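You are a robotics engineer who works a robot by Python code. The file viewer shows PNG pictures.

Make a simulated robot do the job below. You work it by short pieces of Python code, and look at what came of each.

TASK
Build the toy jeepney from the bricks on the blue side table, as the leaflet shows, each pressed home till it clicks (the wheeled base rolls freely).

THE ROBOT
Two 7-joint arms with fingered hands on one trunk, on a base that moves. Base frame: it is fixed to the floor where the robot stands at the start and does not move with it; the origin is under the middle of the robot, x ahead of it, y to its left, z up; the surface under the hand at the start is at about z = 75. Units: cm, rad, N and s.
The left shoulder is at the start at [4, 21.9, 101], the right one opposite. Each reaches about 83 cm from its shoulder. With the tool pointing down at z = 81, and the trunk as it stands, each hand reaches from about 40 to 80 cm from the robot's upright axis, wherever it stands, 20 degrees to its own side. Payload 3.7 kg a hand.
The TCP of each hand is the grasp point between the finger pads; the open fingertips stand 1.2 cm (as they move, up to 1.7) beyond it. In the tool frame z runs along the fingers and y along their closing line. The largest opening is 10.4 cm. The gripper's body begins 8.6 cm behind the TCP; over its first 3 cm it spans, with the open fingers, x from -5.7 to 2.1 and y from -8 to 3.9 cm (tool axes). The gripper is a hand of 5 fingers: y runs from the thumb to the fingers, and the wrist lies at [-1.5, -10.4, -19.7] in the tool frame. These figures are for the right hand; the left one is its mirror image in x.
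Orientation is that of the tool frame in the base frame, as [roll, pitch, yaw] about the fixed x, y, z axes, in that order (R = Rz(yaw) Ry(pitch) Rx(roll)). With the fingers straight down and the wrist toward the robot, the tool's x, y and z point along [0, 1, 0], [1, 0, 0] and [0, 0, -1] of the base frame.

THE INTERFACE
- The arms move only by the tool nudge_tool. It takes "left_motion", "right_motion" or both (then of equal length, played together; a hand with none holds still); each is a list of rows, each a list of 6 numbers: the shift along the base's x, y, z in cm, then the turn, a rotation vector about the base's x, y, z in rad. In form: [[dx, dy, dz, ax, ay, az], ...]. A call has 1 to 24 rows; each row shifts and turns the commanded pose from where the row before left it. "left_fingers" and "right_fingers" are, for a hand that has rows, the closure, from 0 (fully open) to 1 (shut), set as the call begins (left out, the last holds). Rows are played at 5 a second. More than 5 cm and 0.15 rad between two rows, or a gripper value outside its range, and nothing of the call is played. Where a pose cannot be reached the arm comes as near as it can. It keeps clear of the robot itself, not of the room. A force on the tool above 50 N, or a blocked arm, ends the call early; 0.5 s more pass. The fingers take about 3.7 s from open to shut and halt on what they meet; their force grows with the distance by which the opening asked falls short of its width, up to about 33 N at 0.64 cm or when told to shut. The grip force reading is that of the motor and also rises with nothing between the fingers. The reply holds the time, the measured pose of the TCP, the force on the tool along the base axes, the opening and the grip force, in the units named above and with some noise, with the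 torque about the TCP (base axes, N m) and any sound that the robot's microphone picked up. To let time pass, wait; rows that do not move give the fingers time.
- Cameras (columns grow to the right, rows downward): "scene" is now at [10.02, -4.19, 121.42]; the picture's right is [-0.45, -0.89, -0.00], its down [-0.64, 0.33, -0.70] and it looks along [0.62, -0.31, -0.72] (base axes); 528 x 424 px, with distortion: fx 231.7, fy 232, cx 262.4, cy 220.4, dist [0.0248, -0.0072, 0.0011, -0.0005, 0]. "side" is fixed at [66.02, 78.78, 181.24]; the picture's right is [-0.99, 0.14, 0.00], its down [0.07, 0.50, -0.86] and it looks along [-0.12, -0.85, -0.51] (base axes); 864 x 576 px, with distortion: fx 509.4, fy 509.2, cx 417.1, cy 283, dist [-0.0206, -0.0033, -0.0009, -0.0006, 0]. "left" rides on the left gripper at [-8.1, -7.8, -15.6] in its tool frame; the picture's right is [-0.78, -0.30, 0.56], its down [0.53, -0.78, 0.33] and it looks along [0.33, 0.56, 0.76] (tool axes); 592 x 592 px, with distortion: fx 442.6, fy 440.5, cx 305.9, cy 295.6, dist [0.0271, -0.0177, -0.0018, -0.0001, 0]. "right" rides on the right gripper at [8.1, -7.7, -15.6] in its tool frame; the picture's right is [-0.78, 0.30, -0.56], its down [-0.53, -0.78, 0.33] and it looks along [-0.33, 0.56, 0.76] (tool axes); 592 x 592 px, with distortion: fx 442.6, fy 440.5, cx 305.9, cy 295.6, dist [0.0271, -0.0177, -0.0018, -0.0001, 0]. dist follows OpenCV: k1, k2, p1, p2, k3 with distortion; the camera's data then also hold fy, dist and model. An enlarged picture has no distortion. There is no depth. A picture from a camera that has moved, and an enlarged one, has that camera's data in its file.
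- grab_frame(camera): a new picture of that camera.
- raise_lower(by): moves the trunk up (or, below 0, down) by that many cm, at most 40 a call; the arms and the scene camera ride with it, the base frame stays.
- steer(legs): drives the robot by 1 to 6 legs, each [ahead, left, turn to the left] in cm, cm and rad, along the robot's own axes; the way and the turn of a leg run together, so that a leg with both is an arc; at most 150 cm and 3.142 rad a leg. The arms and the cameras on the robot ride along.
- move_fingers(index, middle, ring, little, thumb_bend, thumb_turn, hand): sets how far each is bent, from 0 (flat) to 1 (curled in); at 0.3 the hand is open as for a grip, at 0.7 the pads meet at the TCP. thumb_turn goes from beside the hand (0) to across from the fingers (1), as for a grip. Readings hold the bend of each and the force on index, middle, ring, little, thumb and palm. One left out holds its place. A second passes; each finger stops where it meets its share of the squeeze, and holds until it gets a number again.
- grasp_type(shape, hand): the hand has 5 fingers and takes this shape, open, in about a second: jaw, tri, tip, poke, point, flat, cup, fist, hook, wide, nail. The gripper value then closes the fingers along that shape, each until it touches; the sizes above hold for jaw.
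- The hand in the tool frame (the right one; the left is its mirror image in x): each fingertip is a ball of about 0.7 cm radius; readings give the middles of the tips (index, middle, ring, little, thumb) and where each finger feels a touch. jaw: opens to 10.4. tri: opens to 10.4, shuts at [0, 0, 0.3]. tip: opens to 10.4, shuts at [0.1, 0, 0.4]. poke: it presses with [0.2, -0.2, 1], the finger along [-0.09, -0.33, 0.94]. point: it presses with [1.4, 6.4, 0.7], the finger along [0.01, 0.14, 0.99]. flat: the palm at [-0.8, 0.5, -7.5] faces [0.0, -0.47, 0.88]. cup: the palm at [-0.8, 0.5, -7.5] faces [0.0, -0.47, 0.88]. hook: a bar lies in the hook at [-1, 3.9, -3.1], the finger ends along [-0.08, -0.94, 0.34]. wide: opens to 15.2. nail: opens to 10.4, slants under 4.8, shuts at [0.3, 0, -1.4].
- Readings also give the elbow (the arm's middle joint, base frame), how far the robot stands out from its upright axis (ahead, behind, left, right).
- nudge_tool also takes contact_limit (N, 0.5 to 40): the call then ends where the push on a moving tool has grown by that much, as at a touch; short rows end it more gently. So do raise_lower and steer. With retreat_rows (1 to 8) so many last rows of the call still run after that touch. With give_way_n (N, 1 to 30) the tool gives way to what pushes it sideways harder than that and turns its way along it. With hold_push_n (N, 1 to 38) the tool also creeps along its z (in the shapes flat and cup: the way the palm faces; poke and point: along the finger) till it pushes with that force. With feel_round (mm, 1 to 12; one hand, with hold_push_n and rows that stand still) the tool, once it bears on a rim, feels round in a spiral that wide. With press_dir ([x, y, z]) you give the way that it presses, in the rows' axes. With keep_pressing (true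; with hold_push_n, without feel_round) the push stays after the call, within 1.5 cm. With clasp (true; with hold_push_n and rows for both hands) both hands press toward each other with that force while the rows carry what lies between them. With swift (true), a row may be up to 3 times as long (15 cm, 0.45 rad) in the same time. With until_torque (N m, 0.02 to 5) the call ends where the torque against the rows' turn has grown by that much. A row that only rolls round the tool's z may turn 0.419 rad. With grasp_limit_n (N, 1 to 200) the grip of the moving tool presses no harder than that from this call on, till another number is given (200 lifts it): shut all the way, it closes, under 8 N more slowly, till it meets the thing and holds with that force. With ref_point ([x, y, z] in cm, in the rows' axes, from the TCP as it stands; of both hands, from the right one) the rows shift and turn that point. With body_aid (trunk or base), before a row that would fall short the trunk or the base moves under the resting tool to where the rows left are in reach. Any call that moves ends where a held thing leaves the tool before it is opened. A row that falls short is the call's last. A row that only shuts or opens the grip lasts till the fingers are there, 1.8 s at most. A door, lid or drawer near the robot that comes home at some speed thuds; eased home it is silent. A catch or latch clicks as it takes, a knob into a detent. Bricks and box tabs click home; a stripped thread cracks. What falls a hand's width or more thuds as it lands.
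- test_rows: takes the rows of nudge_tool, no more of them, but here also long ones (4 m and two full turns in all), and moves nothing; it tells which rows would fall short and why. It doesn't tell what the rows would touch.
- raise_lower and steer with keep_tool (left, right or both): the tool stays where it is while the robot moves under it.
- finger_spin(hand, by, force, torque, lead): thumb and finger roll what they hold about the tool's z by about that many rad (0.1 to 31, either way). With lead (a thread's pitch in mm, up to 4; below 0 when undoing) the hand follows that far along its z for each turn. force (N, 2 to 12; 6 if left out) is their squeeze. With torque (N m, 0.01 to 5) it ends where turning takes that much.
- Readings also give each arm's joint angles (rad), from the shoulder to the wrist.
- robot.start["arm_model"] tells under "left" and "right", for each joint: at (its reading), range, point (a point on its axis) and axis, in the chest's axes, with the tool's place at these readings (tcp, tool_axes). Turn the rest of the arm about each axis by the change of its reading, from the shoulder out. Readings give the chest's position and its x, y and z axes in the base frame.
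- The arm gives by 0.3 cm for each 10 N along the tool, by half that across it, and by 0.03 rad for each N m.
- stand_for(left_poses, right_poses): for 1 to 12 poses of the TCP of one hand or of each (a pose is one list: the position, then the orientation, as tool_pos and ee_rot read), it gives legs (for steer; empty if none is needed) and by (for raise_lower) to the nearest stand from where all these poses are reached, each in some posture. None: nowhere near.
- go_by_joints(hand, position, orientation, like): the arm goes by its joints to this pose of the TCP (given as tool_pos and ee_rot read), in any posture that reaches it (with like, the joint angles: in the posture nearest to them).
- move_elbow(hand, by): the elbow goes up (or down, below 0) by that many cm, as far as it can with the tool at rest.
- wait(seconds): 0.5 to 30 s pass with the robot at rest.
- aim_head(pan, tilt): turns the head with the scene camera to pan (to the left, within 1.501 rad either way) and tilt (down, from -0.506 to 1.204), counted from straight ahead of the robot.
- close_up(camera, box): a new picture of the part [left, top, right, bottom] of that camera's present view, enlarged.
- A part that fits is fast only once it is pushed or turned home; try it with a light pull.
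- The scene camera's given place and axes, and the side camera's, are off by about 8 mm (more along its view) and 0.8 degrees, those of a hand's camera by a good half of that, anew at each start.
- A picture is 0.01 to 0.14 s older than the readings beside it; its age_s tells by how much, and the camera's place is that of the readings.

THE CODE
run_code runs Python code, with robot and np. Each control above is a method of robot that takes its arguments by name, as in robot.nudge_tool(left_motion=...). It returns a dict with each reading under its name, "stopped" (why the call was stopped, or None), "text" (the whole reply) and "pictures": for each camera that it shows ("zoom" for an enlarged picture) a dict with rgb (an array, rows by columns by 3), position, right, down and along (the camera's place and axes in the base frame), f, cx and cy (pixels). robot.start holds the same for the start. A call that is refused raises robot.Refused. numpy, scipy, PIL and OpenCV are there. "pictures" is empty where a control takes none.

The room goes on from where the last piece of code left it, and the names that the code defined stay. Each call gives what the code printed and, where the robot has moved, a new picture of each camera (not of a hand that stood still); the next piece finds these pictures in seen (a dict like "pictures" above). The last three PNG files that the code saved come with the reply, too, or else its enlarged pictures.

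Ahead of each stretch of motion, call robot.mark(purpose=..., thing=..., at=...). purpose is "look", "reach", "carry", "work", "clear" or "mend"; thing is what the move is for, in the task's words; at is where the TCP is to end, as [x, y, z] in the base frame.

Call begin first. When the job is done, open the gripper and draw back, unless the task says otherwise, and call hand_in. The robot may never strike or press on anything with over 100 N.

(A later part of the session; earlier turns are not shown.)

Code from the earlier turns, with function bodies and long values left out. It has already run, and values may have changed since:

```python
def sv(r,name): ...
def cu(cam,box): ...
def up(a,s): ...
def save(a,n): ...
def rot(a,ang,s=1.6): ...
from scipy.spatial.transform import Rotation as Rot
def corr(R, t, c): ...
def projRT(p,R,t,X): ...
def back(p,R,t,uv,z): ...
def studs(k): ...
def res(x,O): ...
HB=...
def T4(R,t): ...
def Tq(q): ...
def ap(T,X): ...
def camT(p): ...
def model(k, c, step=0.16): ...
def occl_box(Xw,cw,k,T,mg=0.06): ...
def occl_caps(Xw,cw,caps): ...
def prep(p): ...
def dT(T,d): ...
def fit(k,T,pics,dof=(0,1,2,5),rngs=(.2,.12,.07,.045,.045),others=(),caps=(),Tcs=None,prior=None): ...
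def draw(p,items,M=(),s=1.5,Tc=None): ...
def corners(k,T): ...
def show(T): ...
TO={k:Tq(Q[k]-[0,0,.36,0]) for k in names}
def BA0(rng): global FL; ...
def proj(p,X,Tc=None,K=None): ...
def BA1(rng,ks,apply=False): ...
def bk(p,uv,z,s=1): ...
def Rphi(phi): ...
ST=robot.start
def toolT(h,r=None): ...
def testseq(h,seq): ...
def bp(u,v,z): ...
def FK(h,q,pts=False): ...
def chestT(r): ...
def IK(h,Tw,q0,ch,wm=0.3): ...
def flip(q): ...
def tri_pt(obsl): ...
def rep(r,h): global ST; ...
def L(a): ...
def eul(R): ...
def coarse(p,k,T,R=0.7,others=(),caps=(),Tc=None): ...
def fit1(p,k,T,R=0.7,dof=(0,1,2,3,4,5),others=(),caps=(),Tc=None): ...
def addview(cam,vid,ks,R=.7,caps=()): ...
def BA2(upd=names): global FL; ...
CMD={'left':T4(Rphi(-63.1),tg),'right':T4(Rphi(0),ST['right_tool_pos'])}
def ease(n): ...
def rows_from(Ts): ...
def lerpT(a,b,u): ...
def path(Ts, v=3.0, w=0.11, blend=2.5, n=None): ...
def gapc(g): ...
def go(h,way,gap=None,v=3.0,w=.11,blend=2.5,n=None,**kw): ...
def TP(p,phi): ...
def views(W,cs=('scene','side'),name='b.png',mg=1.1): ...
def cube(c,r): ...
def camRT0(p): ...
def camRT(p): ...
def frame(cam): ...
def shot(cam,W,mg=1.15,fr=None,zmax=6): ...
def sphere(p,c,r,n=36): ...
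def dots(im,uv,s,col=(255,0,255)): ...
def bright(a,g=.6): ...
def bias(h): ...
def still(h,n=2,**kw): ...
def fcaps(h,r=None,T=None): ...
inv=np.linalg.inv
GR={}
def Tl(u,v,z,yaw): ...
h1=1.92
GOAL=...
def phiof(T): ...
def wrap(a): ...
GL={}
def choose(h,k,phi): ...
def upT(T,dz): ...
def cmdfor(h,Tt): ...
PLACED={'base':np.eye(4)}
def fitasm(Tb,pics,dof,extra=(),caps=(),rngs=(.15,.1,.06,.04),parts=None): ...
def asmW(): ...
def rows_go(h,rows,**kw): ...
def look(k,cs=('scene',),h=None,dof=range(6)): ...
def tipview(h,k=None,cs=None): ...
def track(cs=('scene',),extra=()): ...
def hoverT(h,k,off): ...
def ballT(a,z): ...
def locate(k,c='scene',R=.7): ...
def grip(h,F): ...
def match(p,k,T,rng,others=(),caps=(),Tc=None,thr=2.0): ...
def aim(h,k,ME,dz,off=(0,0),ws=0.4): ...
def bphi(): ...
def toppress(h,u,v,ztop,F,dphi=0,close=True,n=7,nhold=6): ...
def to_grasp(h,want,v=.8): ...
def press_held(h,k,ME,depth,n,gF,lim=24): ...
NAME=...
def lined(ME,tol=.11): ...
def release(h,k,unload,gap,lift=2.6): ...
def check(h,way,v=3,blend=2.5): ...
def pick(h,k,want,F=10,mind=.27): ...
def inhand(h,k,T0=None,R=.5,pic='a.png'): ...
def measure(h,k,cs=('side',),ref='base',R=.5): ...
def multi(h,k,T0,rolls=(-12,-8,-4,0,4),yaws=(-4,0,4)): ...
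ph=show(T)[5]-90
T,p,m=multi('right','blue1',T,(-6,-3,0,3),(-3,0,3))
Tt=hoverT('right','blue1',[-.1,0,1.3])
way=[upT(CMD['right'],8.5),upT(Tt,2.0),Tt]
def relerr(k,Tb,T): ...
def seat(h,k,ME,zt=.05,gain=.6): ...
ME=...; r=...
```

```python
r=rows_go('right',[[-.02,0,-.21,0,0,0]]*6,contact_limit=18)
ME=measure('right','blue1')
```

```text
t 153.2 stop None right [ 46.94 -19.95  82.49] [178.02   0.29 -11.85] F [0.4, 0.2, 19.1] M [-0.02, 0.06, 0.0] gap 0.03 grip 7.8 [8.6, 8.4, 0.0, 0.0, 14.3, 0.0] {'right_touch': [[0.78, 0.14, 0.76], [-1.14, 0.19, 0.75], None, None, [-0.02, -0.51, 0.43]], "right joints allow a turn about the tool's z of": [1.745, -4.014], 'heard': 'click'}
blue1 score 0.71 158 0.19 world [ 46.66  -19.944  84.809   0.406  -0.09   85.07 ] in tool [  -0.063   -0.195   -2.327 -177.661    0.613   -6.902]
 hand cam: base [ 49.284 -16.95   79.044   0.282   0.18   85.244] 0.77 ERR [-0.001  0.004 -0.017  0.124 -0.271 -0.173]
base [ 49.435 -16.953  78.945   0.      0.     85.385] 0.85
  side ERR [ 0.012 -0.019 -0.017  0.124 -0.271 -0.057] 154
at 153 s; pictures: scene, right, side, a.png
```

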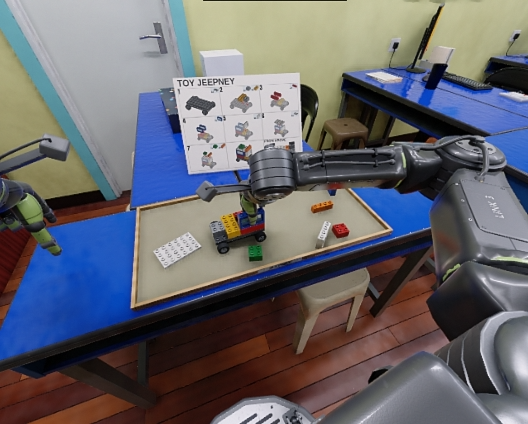

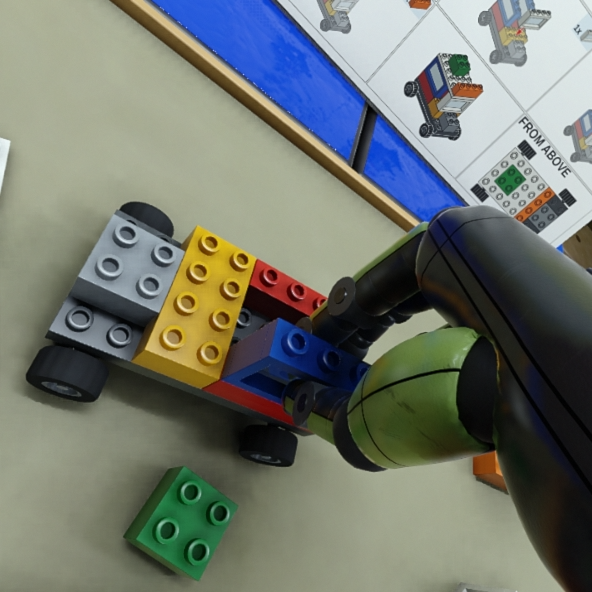

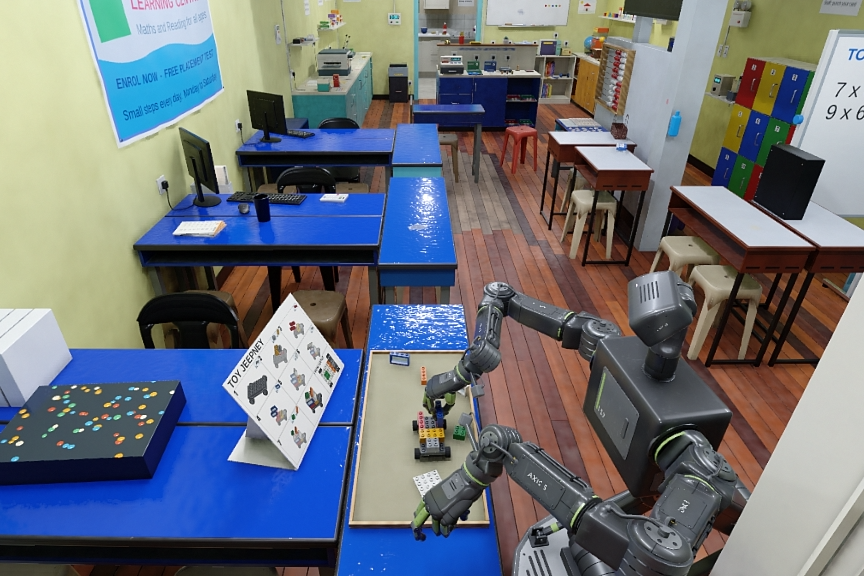

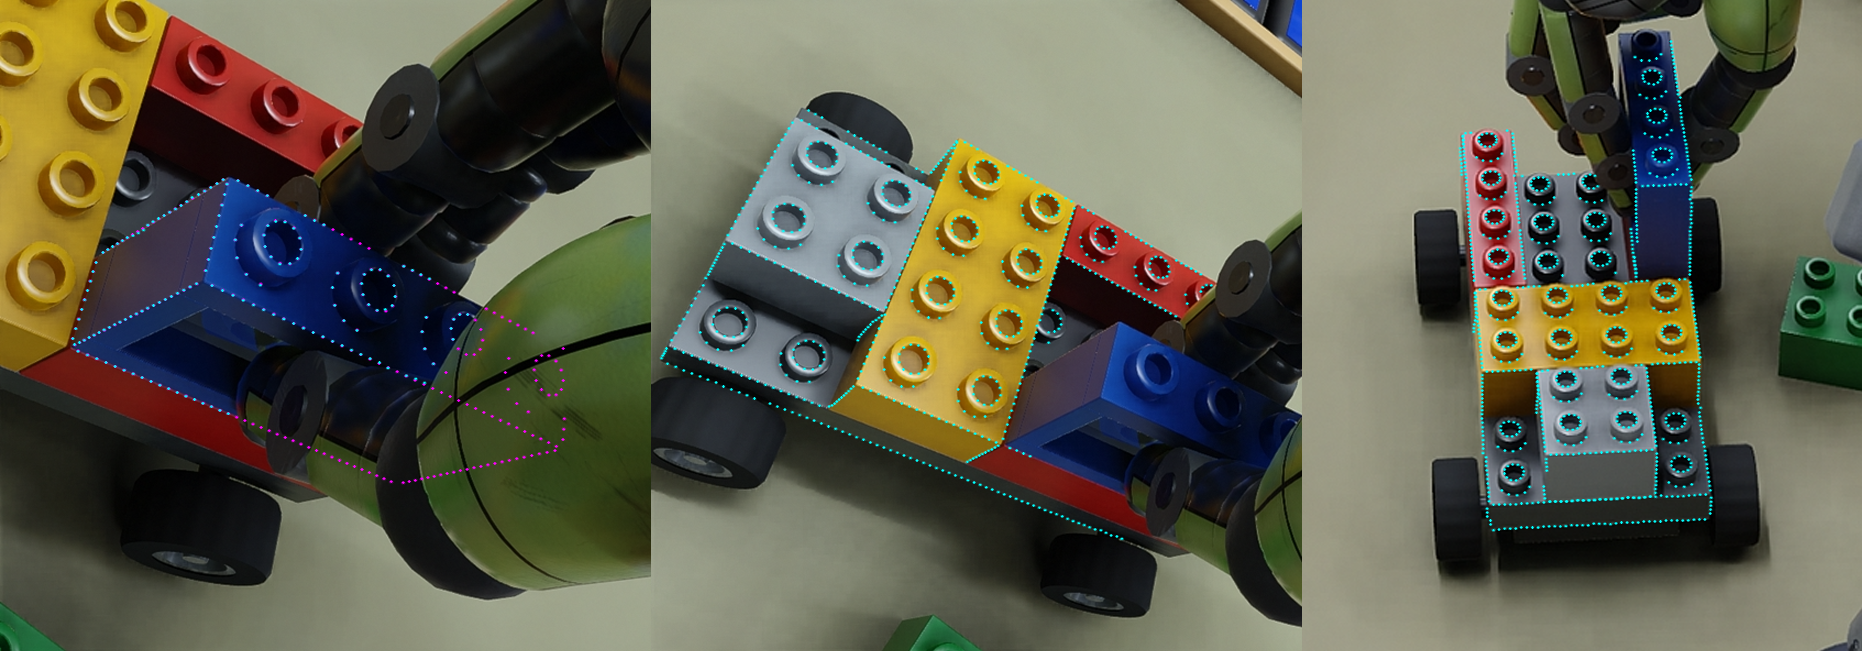

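```python
def release(h,k,unload,gap,lift=2.6,back=(0,0)):
    PLACED[k]=GL[k]
    robot.mark(purpose='clear',thing=NAME[k],at=L(toolT(h)[:3,3]+[0,0,lift]))
    r=rows_go(h,[[back[0]/3,back[1]/3,unload/3,0,0,0]]*3)
    r=rows_go(h,[[0]*6],**{h+'_fingers':gapc(gap)}); print(r[h+'_fingertips'])
    return r
r=release('right','blue1',1.25,2.9,back=(.06,0))
T,p,m=inhand('right','blue1',pic=None)
Tg=TO['blue2']
for ph in(61.7,57,-118):
    Th=TP(Tg[:3,3]+Rphi(ph)@[0,.12,-2.2],ph)
    check('right',[upT(CMD['right'],7),upT(Th,5),upT(Th,-4.2)])
    print(IK('right',upT(Th,-4.2),np.array(ST['right_joint angles']),chestT(ST)))
```

```text
t 154.0 stop None right [ 46.91 -20.11  82.62] [178.65   0.74 -11.85] F [-0.2, -0.5, 0.5] M [0.01, -0.01, 0.02] gap 0.03 grip 8.4 [4.6, 3.5, 0.0, 0.0, 8.1, 0.1] {'right_touch': [[0.78, -0.11, 0.49], [-0.98, 0.04, 0.28], None, None, [0.02, -0.38, -0.06]], "right joints allow a turn about the tool's z of": [1.745, -4.014]}
t 155.6 stop None right [ 46.88 -20.12  82.66] [178.59   0.74 -11.85] F [0.6, -0.5, -0.6] M [-0.04, -0.02, -0.02] gap 2.92 grip 0.1 [0.1, 0.0, 0.0, 0.0, 0.0, 0.0] {'left_mean force': [0.0, -0.06, -0.08], 'right_mean force': [0.01, -0.12, -0.13], "right joints allow a turn about the tool's z of": [1.745, -4.014]}
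[[0.93, 2.18, 0.41], [-0.8, 2.18, 0.34], [-2.49, -0.66, -5.69], [-3.64, -0.75, -6.14], [0.02, -2.19, 0.37]]
blue1 score 0.8 137 0.18 world [ 46.599 -20.084  84.85    0.242   0.028  84.716] in tool [  -0.051   -0.228   -2.196 -178.443    0.873   -6.545]
every row is in reach
(array([ 1.367,  0.837, -0.935,  0.339,  1.718, -1.623, -1.598]), np.float64(0.024012721462358583), np.float64(0.304521377674577))
every row is in reach
(array([ 1.303,  0.917, -0.948,  0.515,  1.779, -1.546, -1.449]), np.float64(0.006026369108523832), np.float64(0.46075845473266885))
every row is in reach
(array([ 1.618,  0.756, -1.839,  0.868,  1.214, -1.774,  2.139]), np.float64(0.0029312508431801423), np.float64(0.23339615335929498))
at 156 s; pictures: scene, right, side, 528_zoom.png
```

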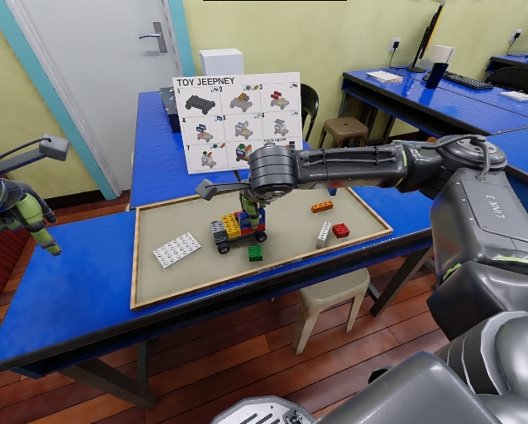

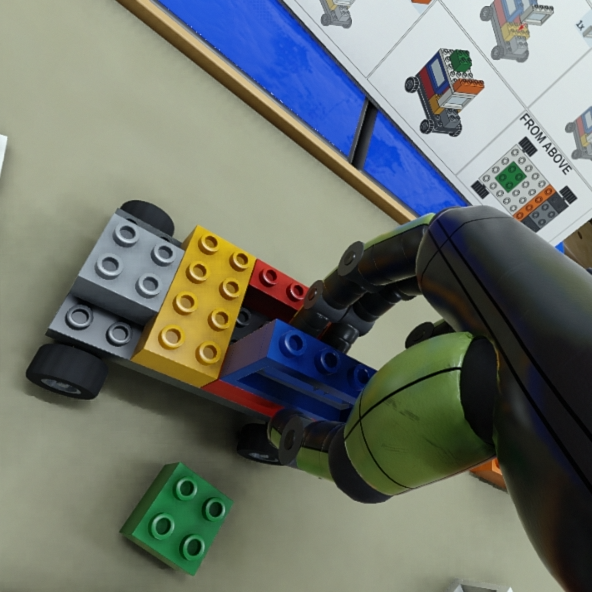

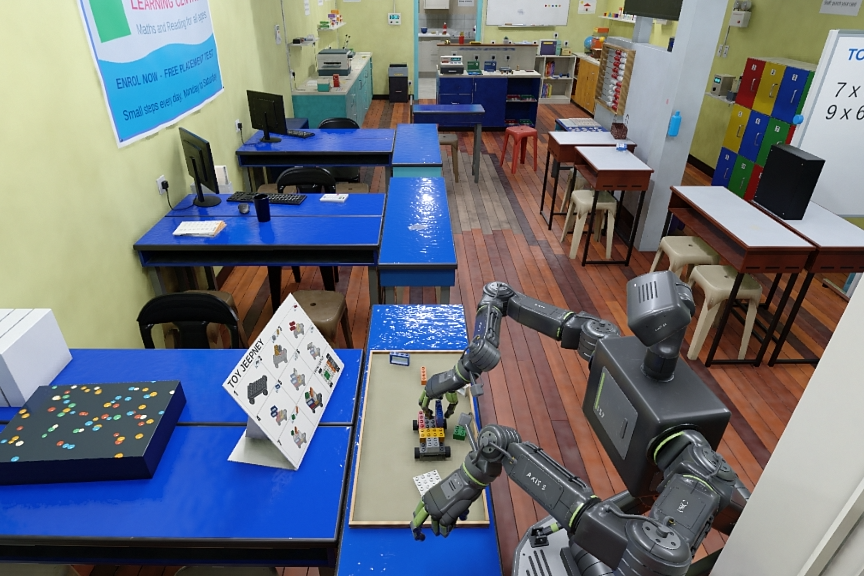

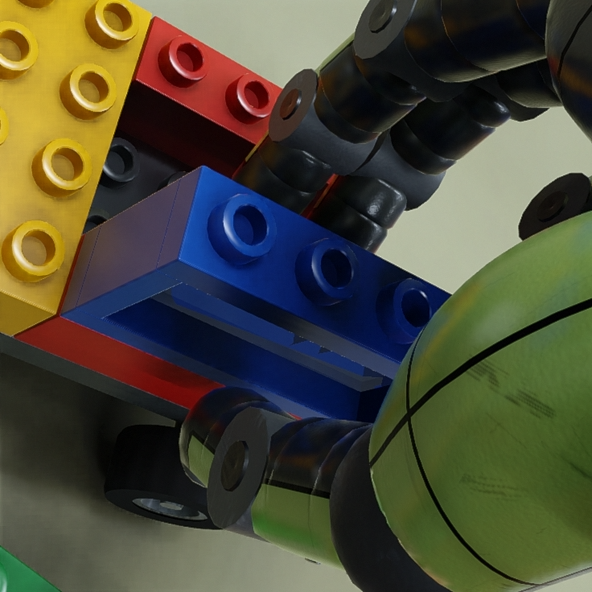

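```python
ph=60.5
robot.mark(purpose='reach',thing='blue window brick',at=L(Tg[:3,3]-[0,0,1.95]))
Th=TP(Tg[:3,3]+Rphi(ph)@[0,.12,-2.2],ph)
r=go('right',[upT(CMD['right'],7),upT(Th,5),Th],v=3,blend=2.3)
T,p,m=inhand('right','blue2',Tg)
look('blue1',('scene','side'),dof=(2,3,4))
```

```text
t 159.8 stop None right [ 53.92 -51.14  81.66] [-179.91   -0.11   60.23] F [0.4, 0.0, -0.1] M [-0.03, -0.04, -0.06] gap 2.92 grip 0.1 [0.0, 0.0, 0.1, 0.0, 0.0, 0.1] {"right joints allow a turn about the tool's z of": [3.491, 0.0]}
blue2 score 0.9 226 0.15 world [ 53.977 -51.171  79.625   0.04   -0.106 158.73 ] in tool [ -0.069   0.005   2.035 179.967  -0.021  -8.501]
  scene base [ 49.37  -17.097  78.945   0.      0.     84.981] ERR [ 0.014  0.006  0.021  0.085 -0.202 -0.   ] 248
  side base [ 49.385 -17.102  78.945   0.      0.     84.961] ERR [ 0.007  0.021 -0.004  0.32  -0.099 -0.   ] 207
at 160 s; pictures: scene, right, side, a.png, b.png
```

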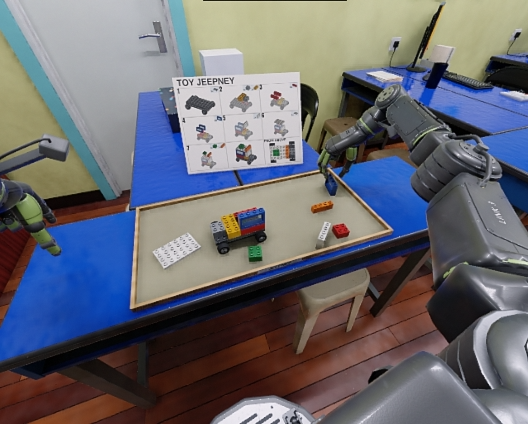

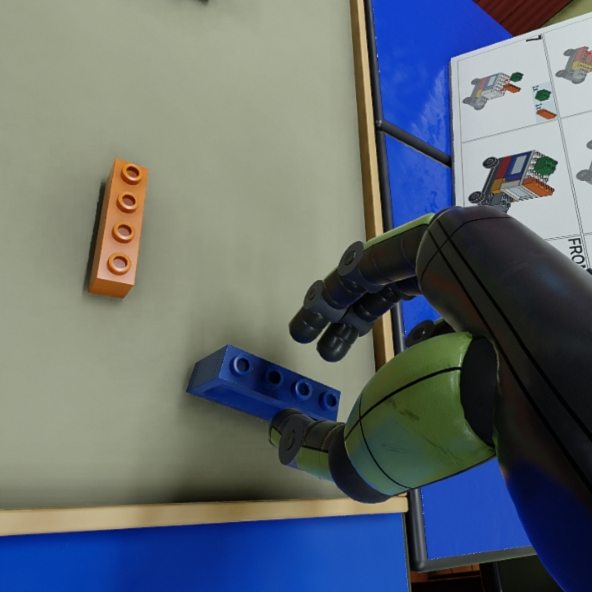

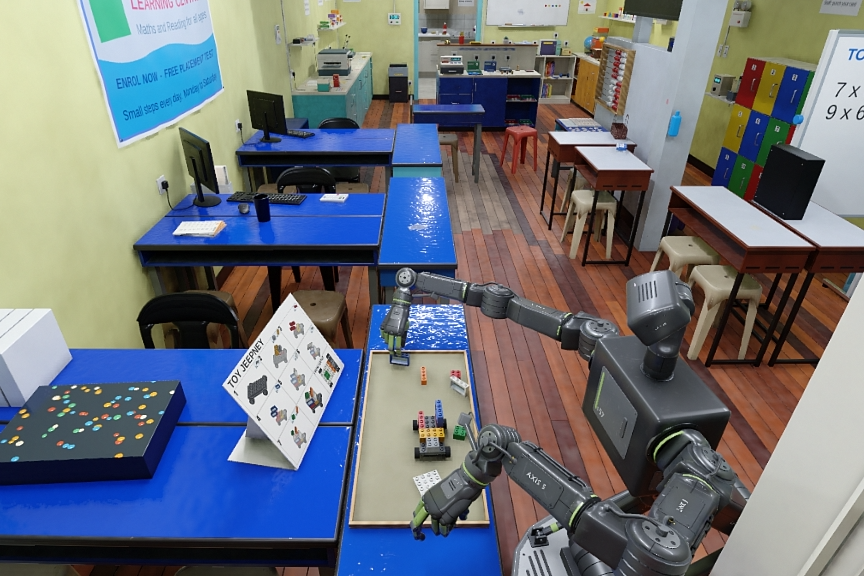

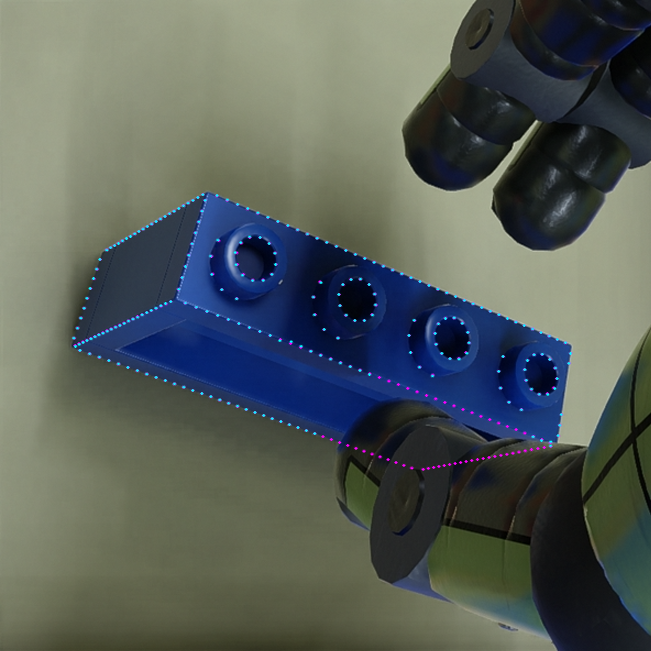

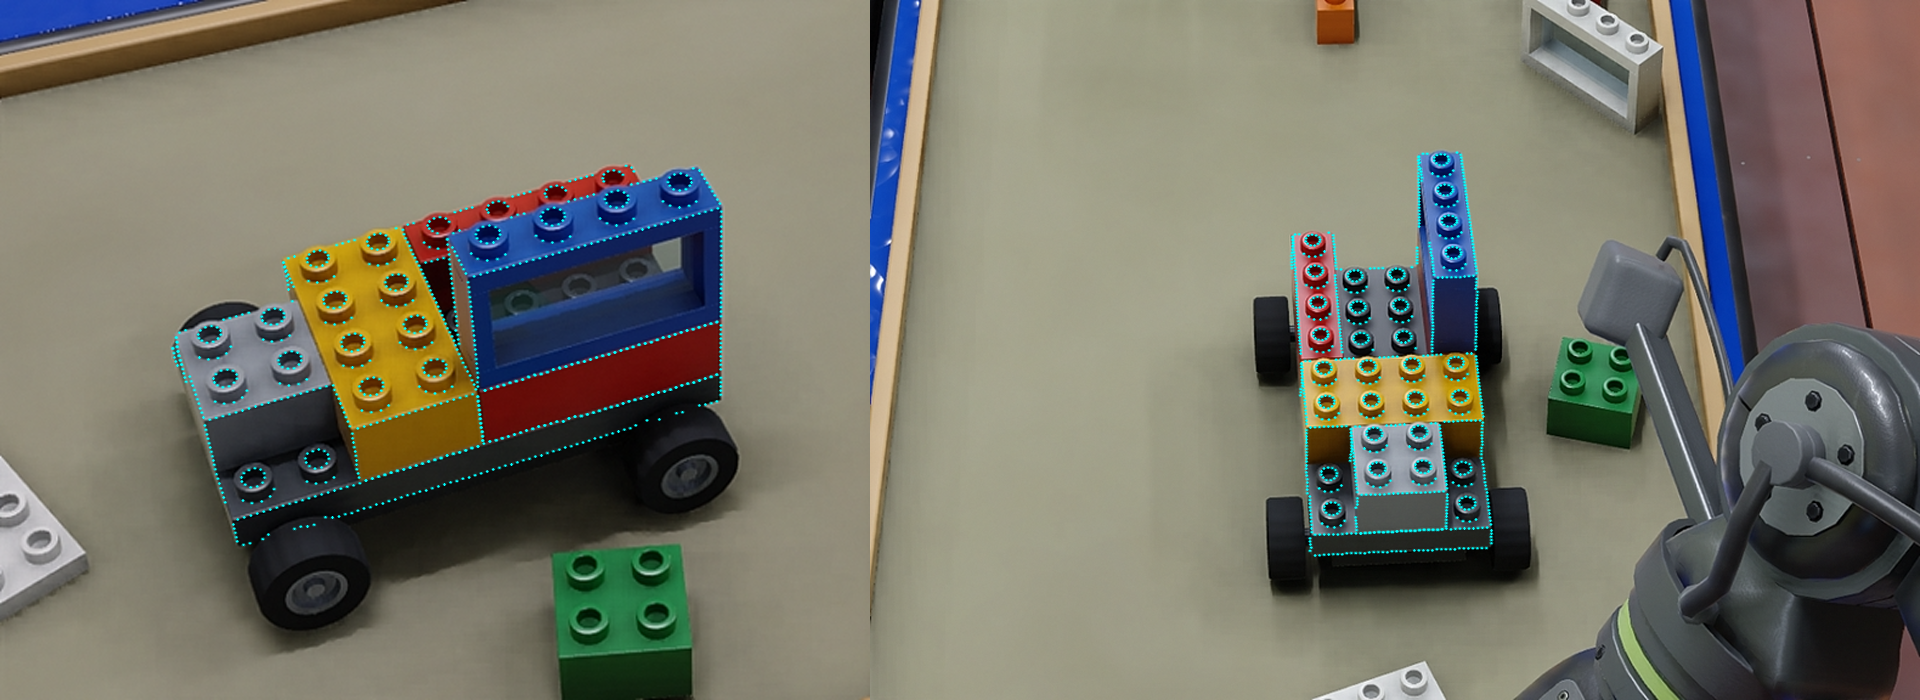

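```python
def pickwin(k,ph):
    h='right'; T=toolT(h)@GR[h]
    Tt=cmdfor(h,TP(T[:3,3]-Rphi(ph)@np.array([0,-.12,-1.98]),ph)); dz=CMD[h][2,3]-Tt[2,3]
    r=go(h,[upT(Tt,dz-.6),Tt],v=1.0,blend=.3,contact_limit=4); assert not r['stopped']
    T,p,m=inhand(h,k,T,pic=None); g=GR[h][:3,3]
    assert -2.15<g[2]<-1.8 and abs(g[1]+.12)<.25,g
    r=grip(h,8); T,p,m=multi(h,k,T,(-3,0,3),(-3,0,3)); g=show(GR[h])
    assert abs(wrap(g[3]-180))<4.5 and abs(g[4])<4
pickwin('blue2',60.3)
choose('right','blue2',-10)
Tt=hoverT('right','blue2',[-.05,0,1.2]); print(show(Tt))
robot.mark(purpose='carry',thing='blue window brick',at=L(hoverT('right','blue2',[0,0,0])[:3,3]))
way=[upT(CMD['right'],8.5),upT(Tt,4.5),Tt]
if check('right',way):
    r=go('right',way,v=2.6,blend=2)
    ME=measure('right','blue2')
```

```text
t 162.0 stop None right [ 54.04 -51.03  77.69] [-179.91   -0.11   60.23] F [-0.5, 0.0, -0.6] M [-0.01, 0.0, 0.01] gap 2.92 grip 0.2 [0.1, 0.0, 0.0, 0.0, 0.1, 0.0] {"right joints allow a turn about the tool's z of": [3.491, 0.0]}
blue2 score 0.78 175 0.3 world [ 53.982 -51.174  79.67    0.077   0.015 158.602] in tool [  -0.017   -0.157   -1.979 -179.997   -0.142   -8.372]
t 163.9 stop None right [ 54.04 -51.03  77.7 ] [-179.79    0.     60.06] F [-0.2, 0.5, 0.2] M [0.0, 0.02, 0.02] gap 0.25 grip 7.7 [2.5, 3.0, 0.0, 0.0, 5.5, 0.0] {'left_mean force': [0.09, -0.18, -0.26], 'right_mean force': [0.12, 0.12, 0.1], 'right_touch': [[0.88, -0.13, 0.23], [-0.81, -0.23, 0.34], None, None, [-0.01, -0.46, 0.13]], "right joints allow a turn about the tool's z of": [3.491, 0.0]}
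blue2 score 0.25 103 0.56 world [ 53.729 -51.135  80.332   2.843   0.969 159.502] in tool [   0.217   -0.256   -2.631 -177.361   -1.003   -9.441]
[ 51.884 -20.7    83.35  177.251  -1.282  76.1  ]
every row is in reach
t 167.8 stop None right [ 51.89 -20.61  83.42] [177.39  -1.32 -14.08] F [1.0, -0.3, 0.3] M [0.05, 0.0, -0.03] gap 0.27 grip 7.4 [2.3, 3.2, 0.0, 0.0, 5.6, 0.0] {'right_touch': [[0.91, -0.08, 0.28], [-0.8, -0.3, 0.35], None, None, [0.02, -0.37, 0.09]], "right joints allow a turn about the tool's z of": [1.92, -3.84]}
blue2 score 0.27 92 0.33 world [ 51.548 -20.344  86.736  -1.022   0.717  85.172] in tool [   0.251   -0.245   -3.325 -178.231   -1.596   -9.341]
 hand cam: base [ 49.351 -16.95   79.085   0.328  -0.039  84.845] 0.78 ERR [-0.028 -0.14   1.909 -1.352  0.754  0.331]
base [ 49.39  -17.1    78.945   0.      0.     85.001] 0.85
  side ERR [-0.168 -0.228  1.909 -1.353  0.751  0.56 ] 111
at 168 s; pictures: scene, right, side, a.png
```

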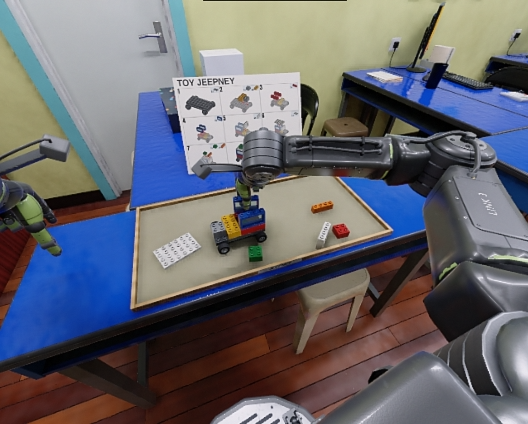

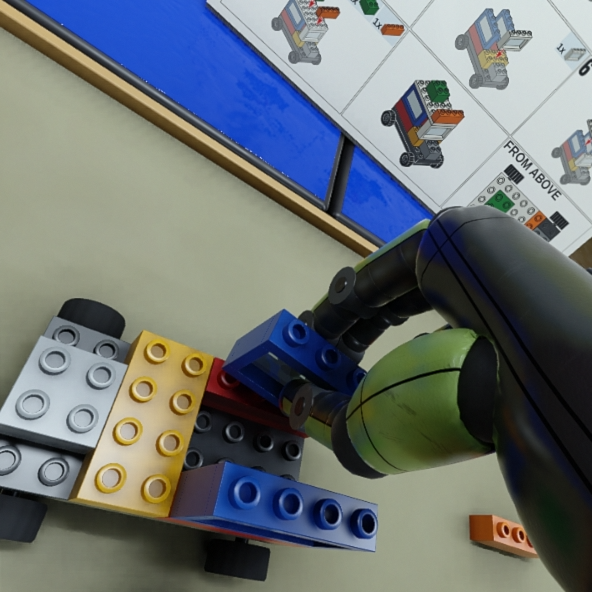

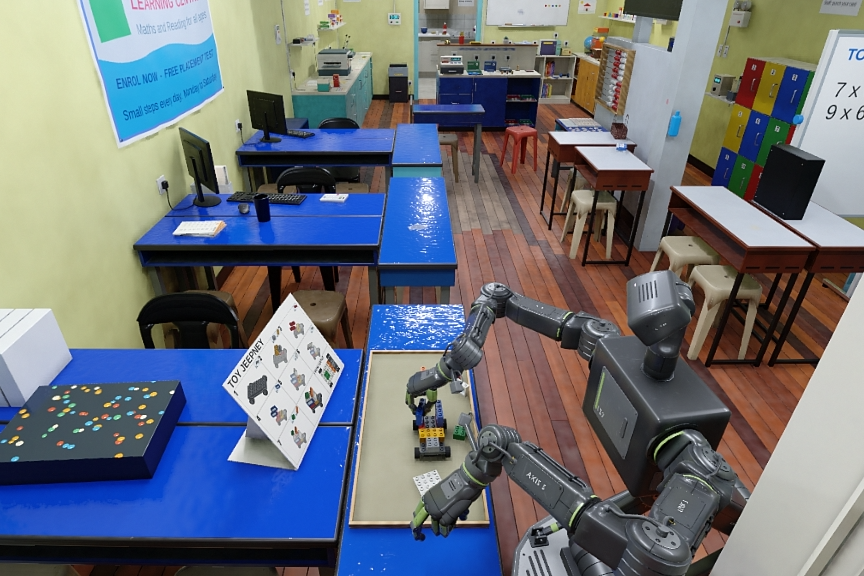

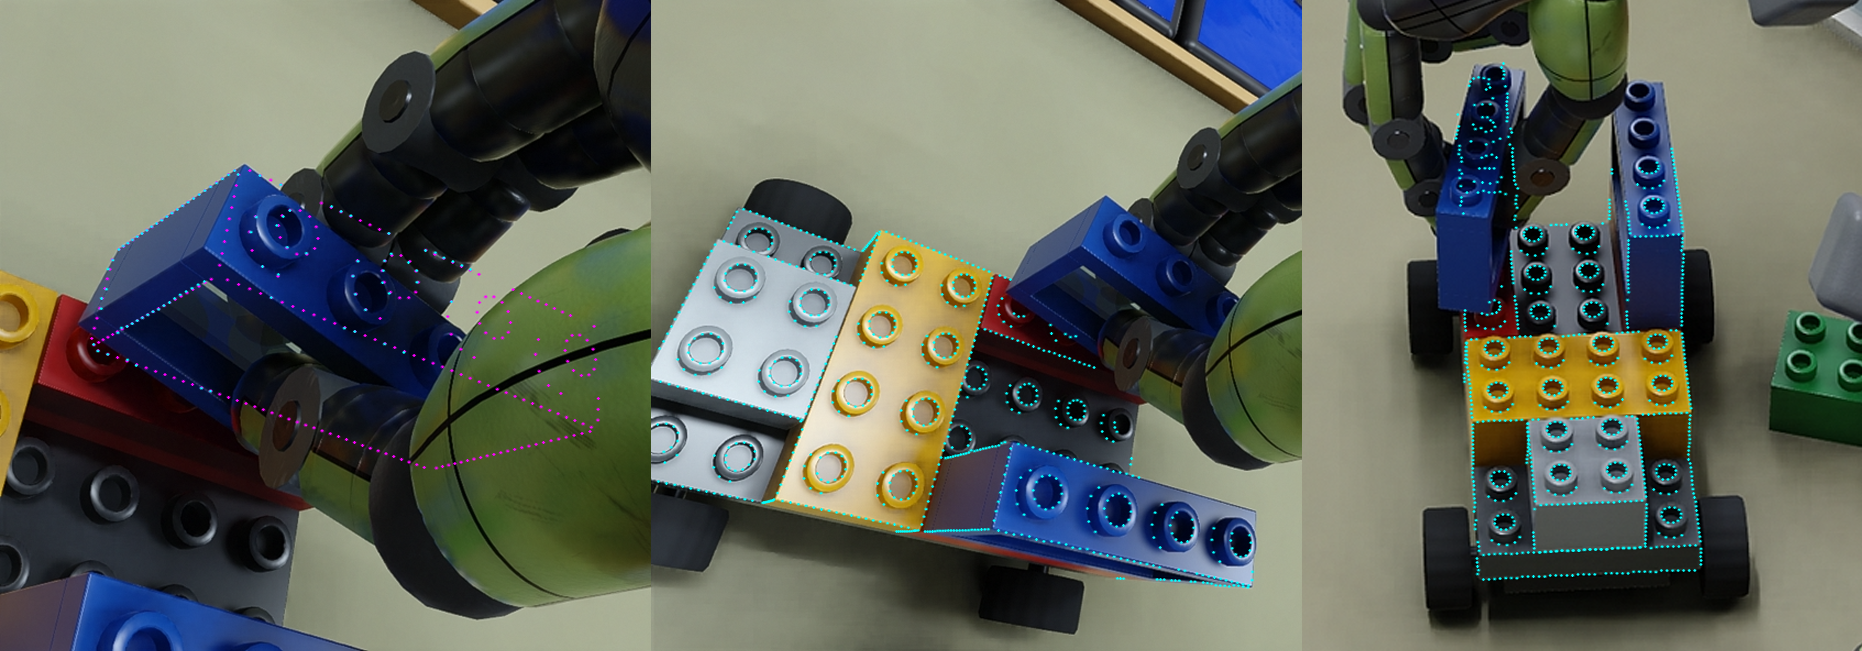

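```python
T0=toolT('right')@T4(Rot.from_euler('xyz',[180,0,2],degrees=True).as_matrix(),[0,-.15,-2.1])
T,p,m=multi('right','blue2',T0,(-4,-2,0,2,4),(-6,-3,0,3))
ME=measure('right','blue2')
```

```text
blue2 score 0.79 154 0.22 world [ 51.558 -20.657  85.56    1.561  -0.697  70.859] in tool [  -0.077   -0.213   -2.154 -175.953   -0.845    5.025]
blue2 score 0.83 154 0.22 world [ 51.56  -20.658  85.555   1.581  -0.71   70.869] in tool [  -0.078   -0.21    -2.149 -175.933   -0.832    5.015]
 hand cam: base [ 49.351 -16.95   79.085   0.326  -0.046  84.846] 0.77 ERR [ -0.221  -0.027   0.729   1.156  -0.893 -13.964]
base [ 49.391 -17.1    78.945   0.      0.     85.011] 0.85
  side ERR [ -0.208  -0.064   0.729   1.158  -0.89  -13.674] 202
at 168 s; pictures: a.png
```

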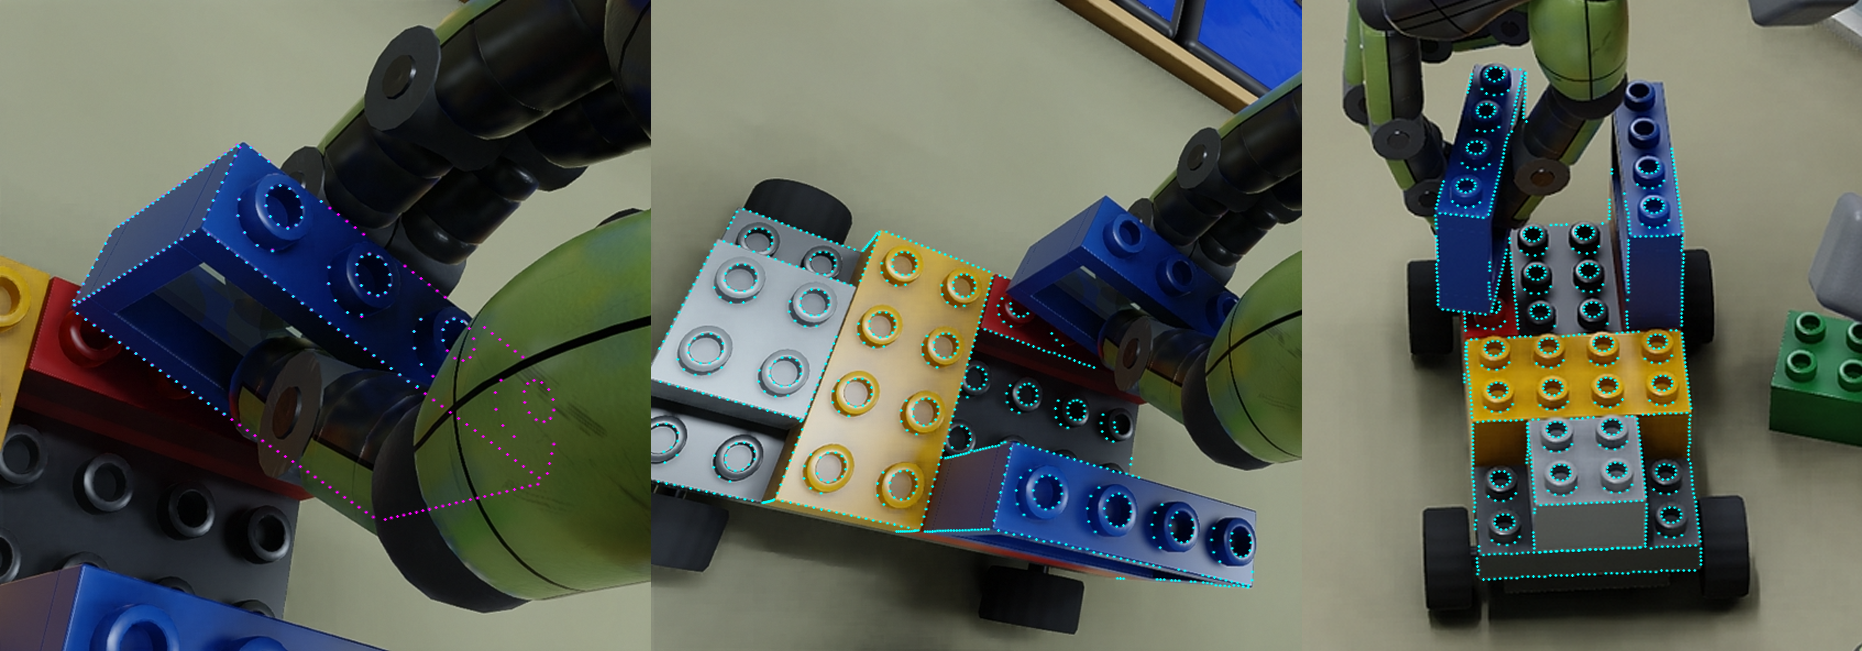

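```python
r=go('right',[aim('right','blue2',ME,.6)],n=4,contact_limit=4)
ME=measure('right','blue2')
if lined(ME,.13):
    r=seat('right','blue2',ME); ME=measure('right','blue2')
```

```text
t 169.7 stop None right [ 51.75 -20.33  83.  ] [176.18  -0.63  -0.16] F [-0.4, -0.5, 0.2] M [0.01, -0.03, -0.02] gap 0.27 grip 8.1 [2.3, 3.1, 0.0, 0.0, 5.5, 0.0] {'right_touch': [[0.95, -0.14, 0.29], [-0.82, -0.21, 0.32], None, None, [0.05, -0.45, 0.08]], "right joints allow a turn about the tool's z of": [2.443, -3.665]}
blue2 score 0.83 152 0.24 world [ 51.396 -20.426  85.131   0.319   0.002  84.735] in tool [  -0.074   -0.211   -2.15  -175.936   -0.967    5.052]
 hand cam: base [ 49.252 -17.005  78.969   0.471  -0.111  84.896] 0.75 ERR [-0.013  0.001  0.428 -0.152  0.112 -0.162]
base [ 49.393 -17.093  78.945   0.      0.     85.033] 0.86
  side ERR [ 0.024 -0.031  0.428 -0.152  0.112 -0.118] 175
t 170.6 stop None right [ 51.73 -20.26  82.98] [175.84  -0.57  -0.05] F [-0.2, -0.6, 4.3] M [0.01, 0.02, 0.01] gap 0.27 grip 8.0 [2.5, 3.5, 0.0, 0.0, 6.4, 0.1] {'right_touch': [[0.89, -0.06, 0.27], [-0.81, -0.24, 0.31], None, None, [-0.07, -0.43, 0.2]], "right joints allow a turn about the tool's z of": [2.094, -3.665]}
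blue2 score 0.82 154 0.25 world [ 51.362 -20.351  85.156  -0.287   0.046  84.858] in tool [  -0.069   -0.209   -2.198 -176.194   -0.984    5.038]
 hand cam: base [ 49.261 -16.943  79.028   0.234  -0.052  84.985] 0.69 ERR [-0.012 -0.001  0.381 -0.521  0.098 -0.127]
base [ 49.396 -17.061  78.945   0.      0.     85.033] 0.85
  side ERR [ 0.015 -0.031  0.381 -0.521  0.098 -0.031] 172
at 171 s; pictures: scene, right, side, a.png
```

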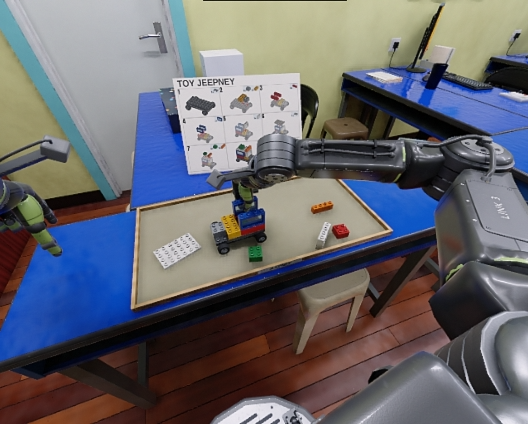

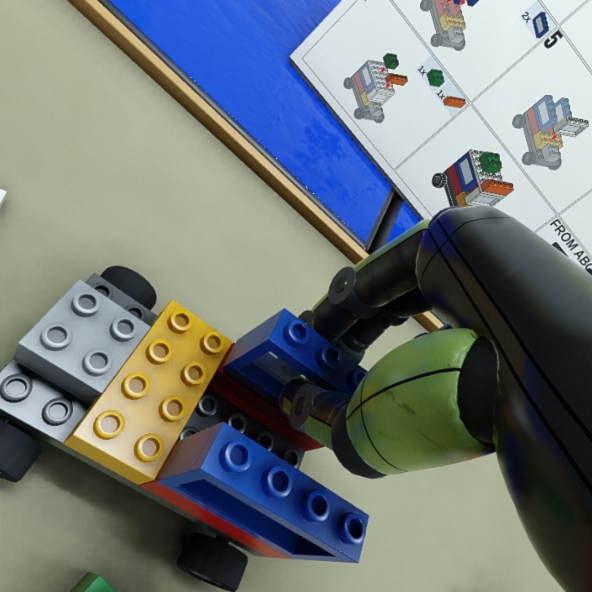

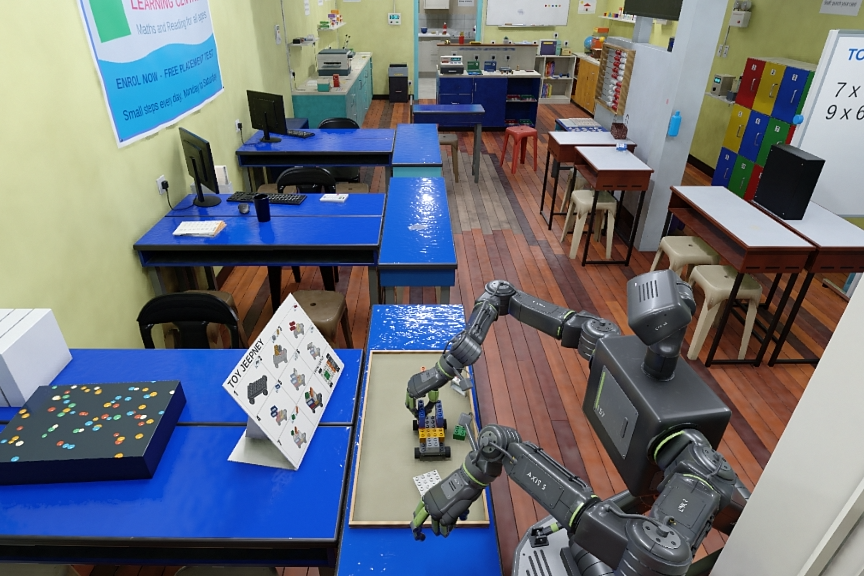

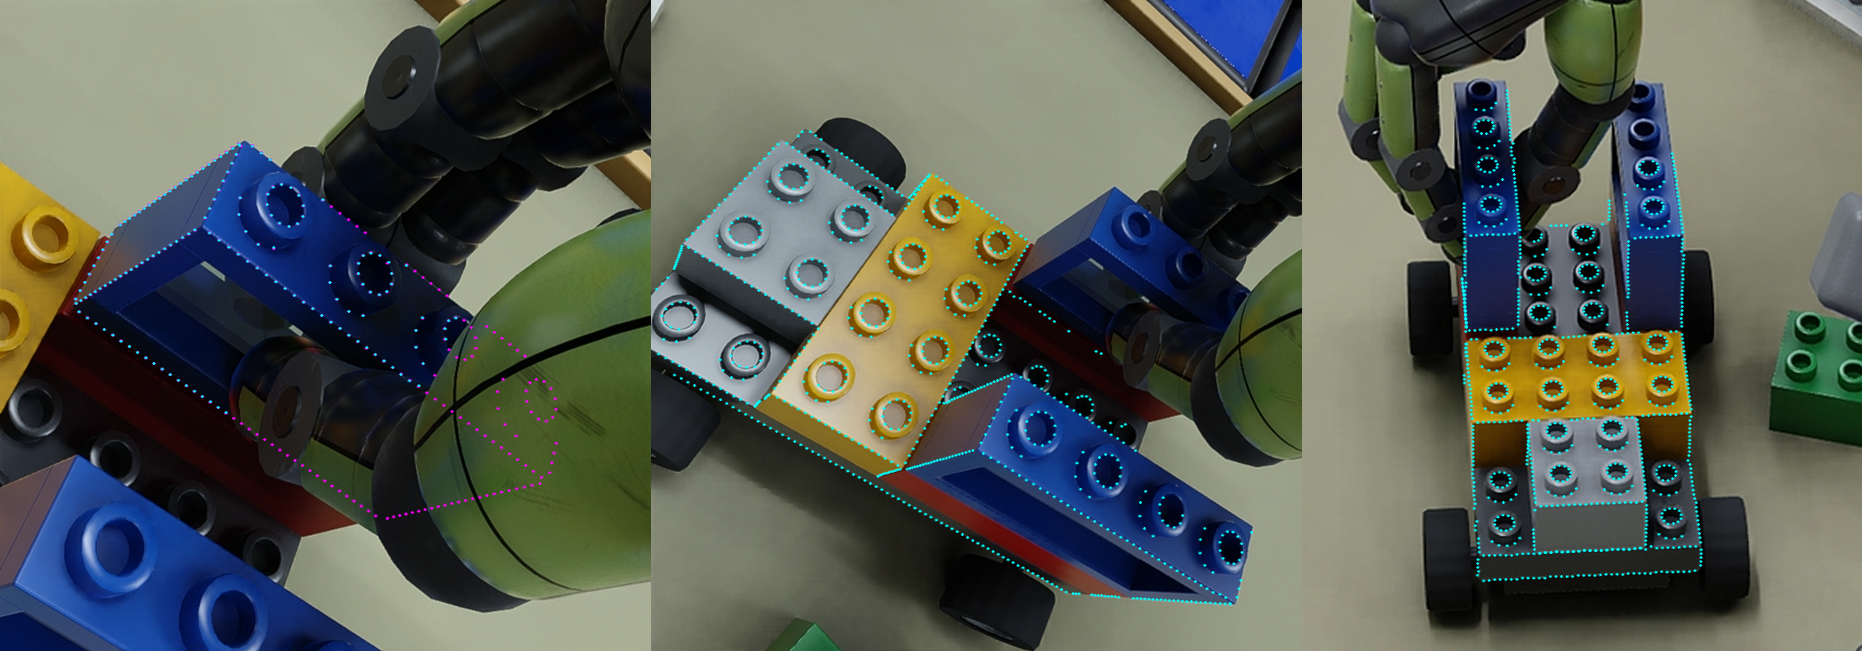

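```python
r=rows_go('right',[[-.015,0,-.21,0,0,0]]*5,contact_limit=16)
ME=measure('right','blue2')
```

```text
t 171.9 stop None right [ 51.66 -20.26  82.59] [175.5   -0.63   0.01] F [-1.1, 0.1, 14.7] M [-0.08, 0.08, 0.03] gap 0.28 grip 7.7 [2.9, 6.6, 0.0, 0.0, 14.0, 0.1] {'right_touch': [[0.94, -0.11, 0.28], [-0.89, -0.05, 0.54], None, None, [-0.27, -0.76, 0.61]], "right joints allow a turn about the tool's z of": [2.094, -3.665], 'heard': 'click'}
blue2 score 0.77 152 0.25 world [ 51.252 -20.351  84.816  -1.725   0.081  84.774] in tool [  -0.067   -0.232   -2.252 -177.297   -1.117    5.167]
 hand cam: base [ 49.234 -16.943  79.034   0.336  -0.117  84.992] 0.65 ERR [-0.021 -0.012  0.044 -2.061  0.2   -0.216]
base [ 49.405 -16.975  78.945   0.      0.     85.041] 0.83
  side ERR [ 0.007 -0.043  0.044 -2.062  0.196 -0.005] 149
at 172 s; pictures: scene, right, side, a.png
```

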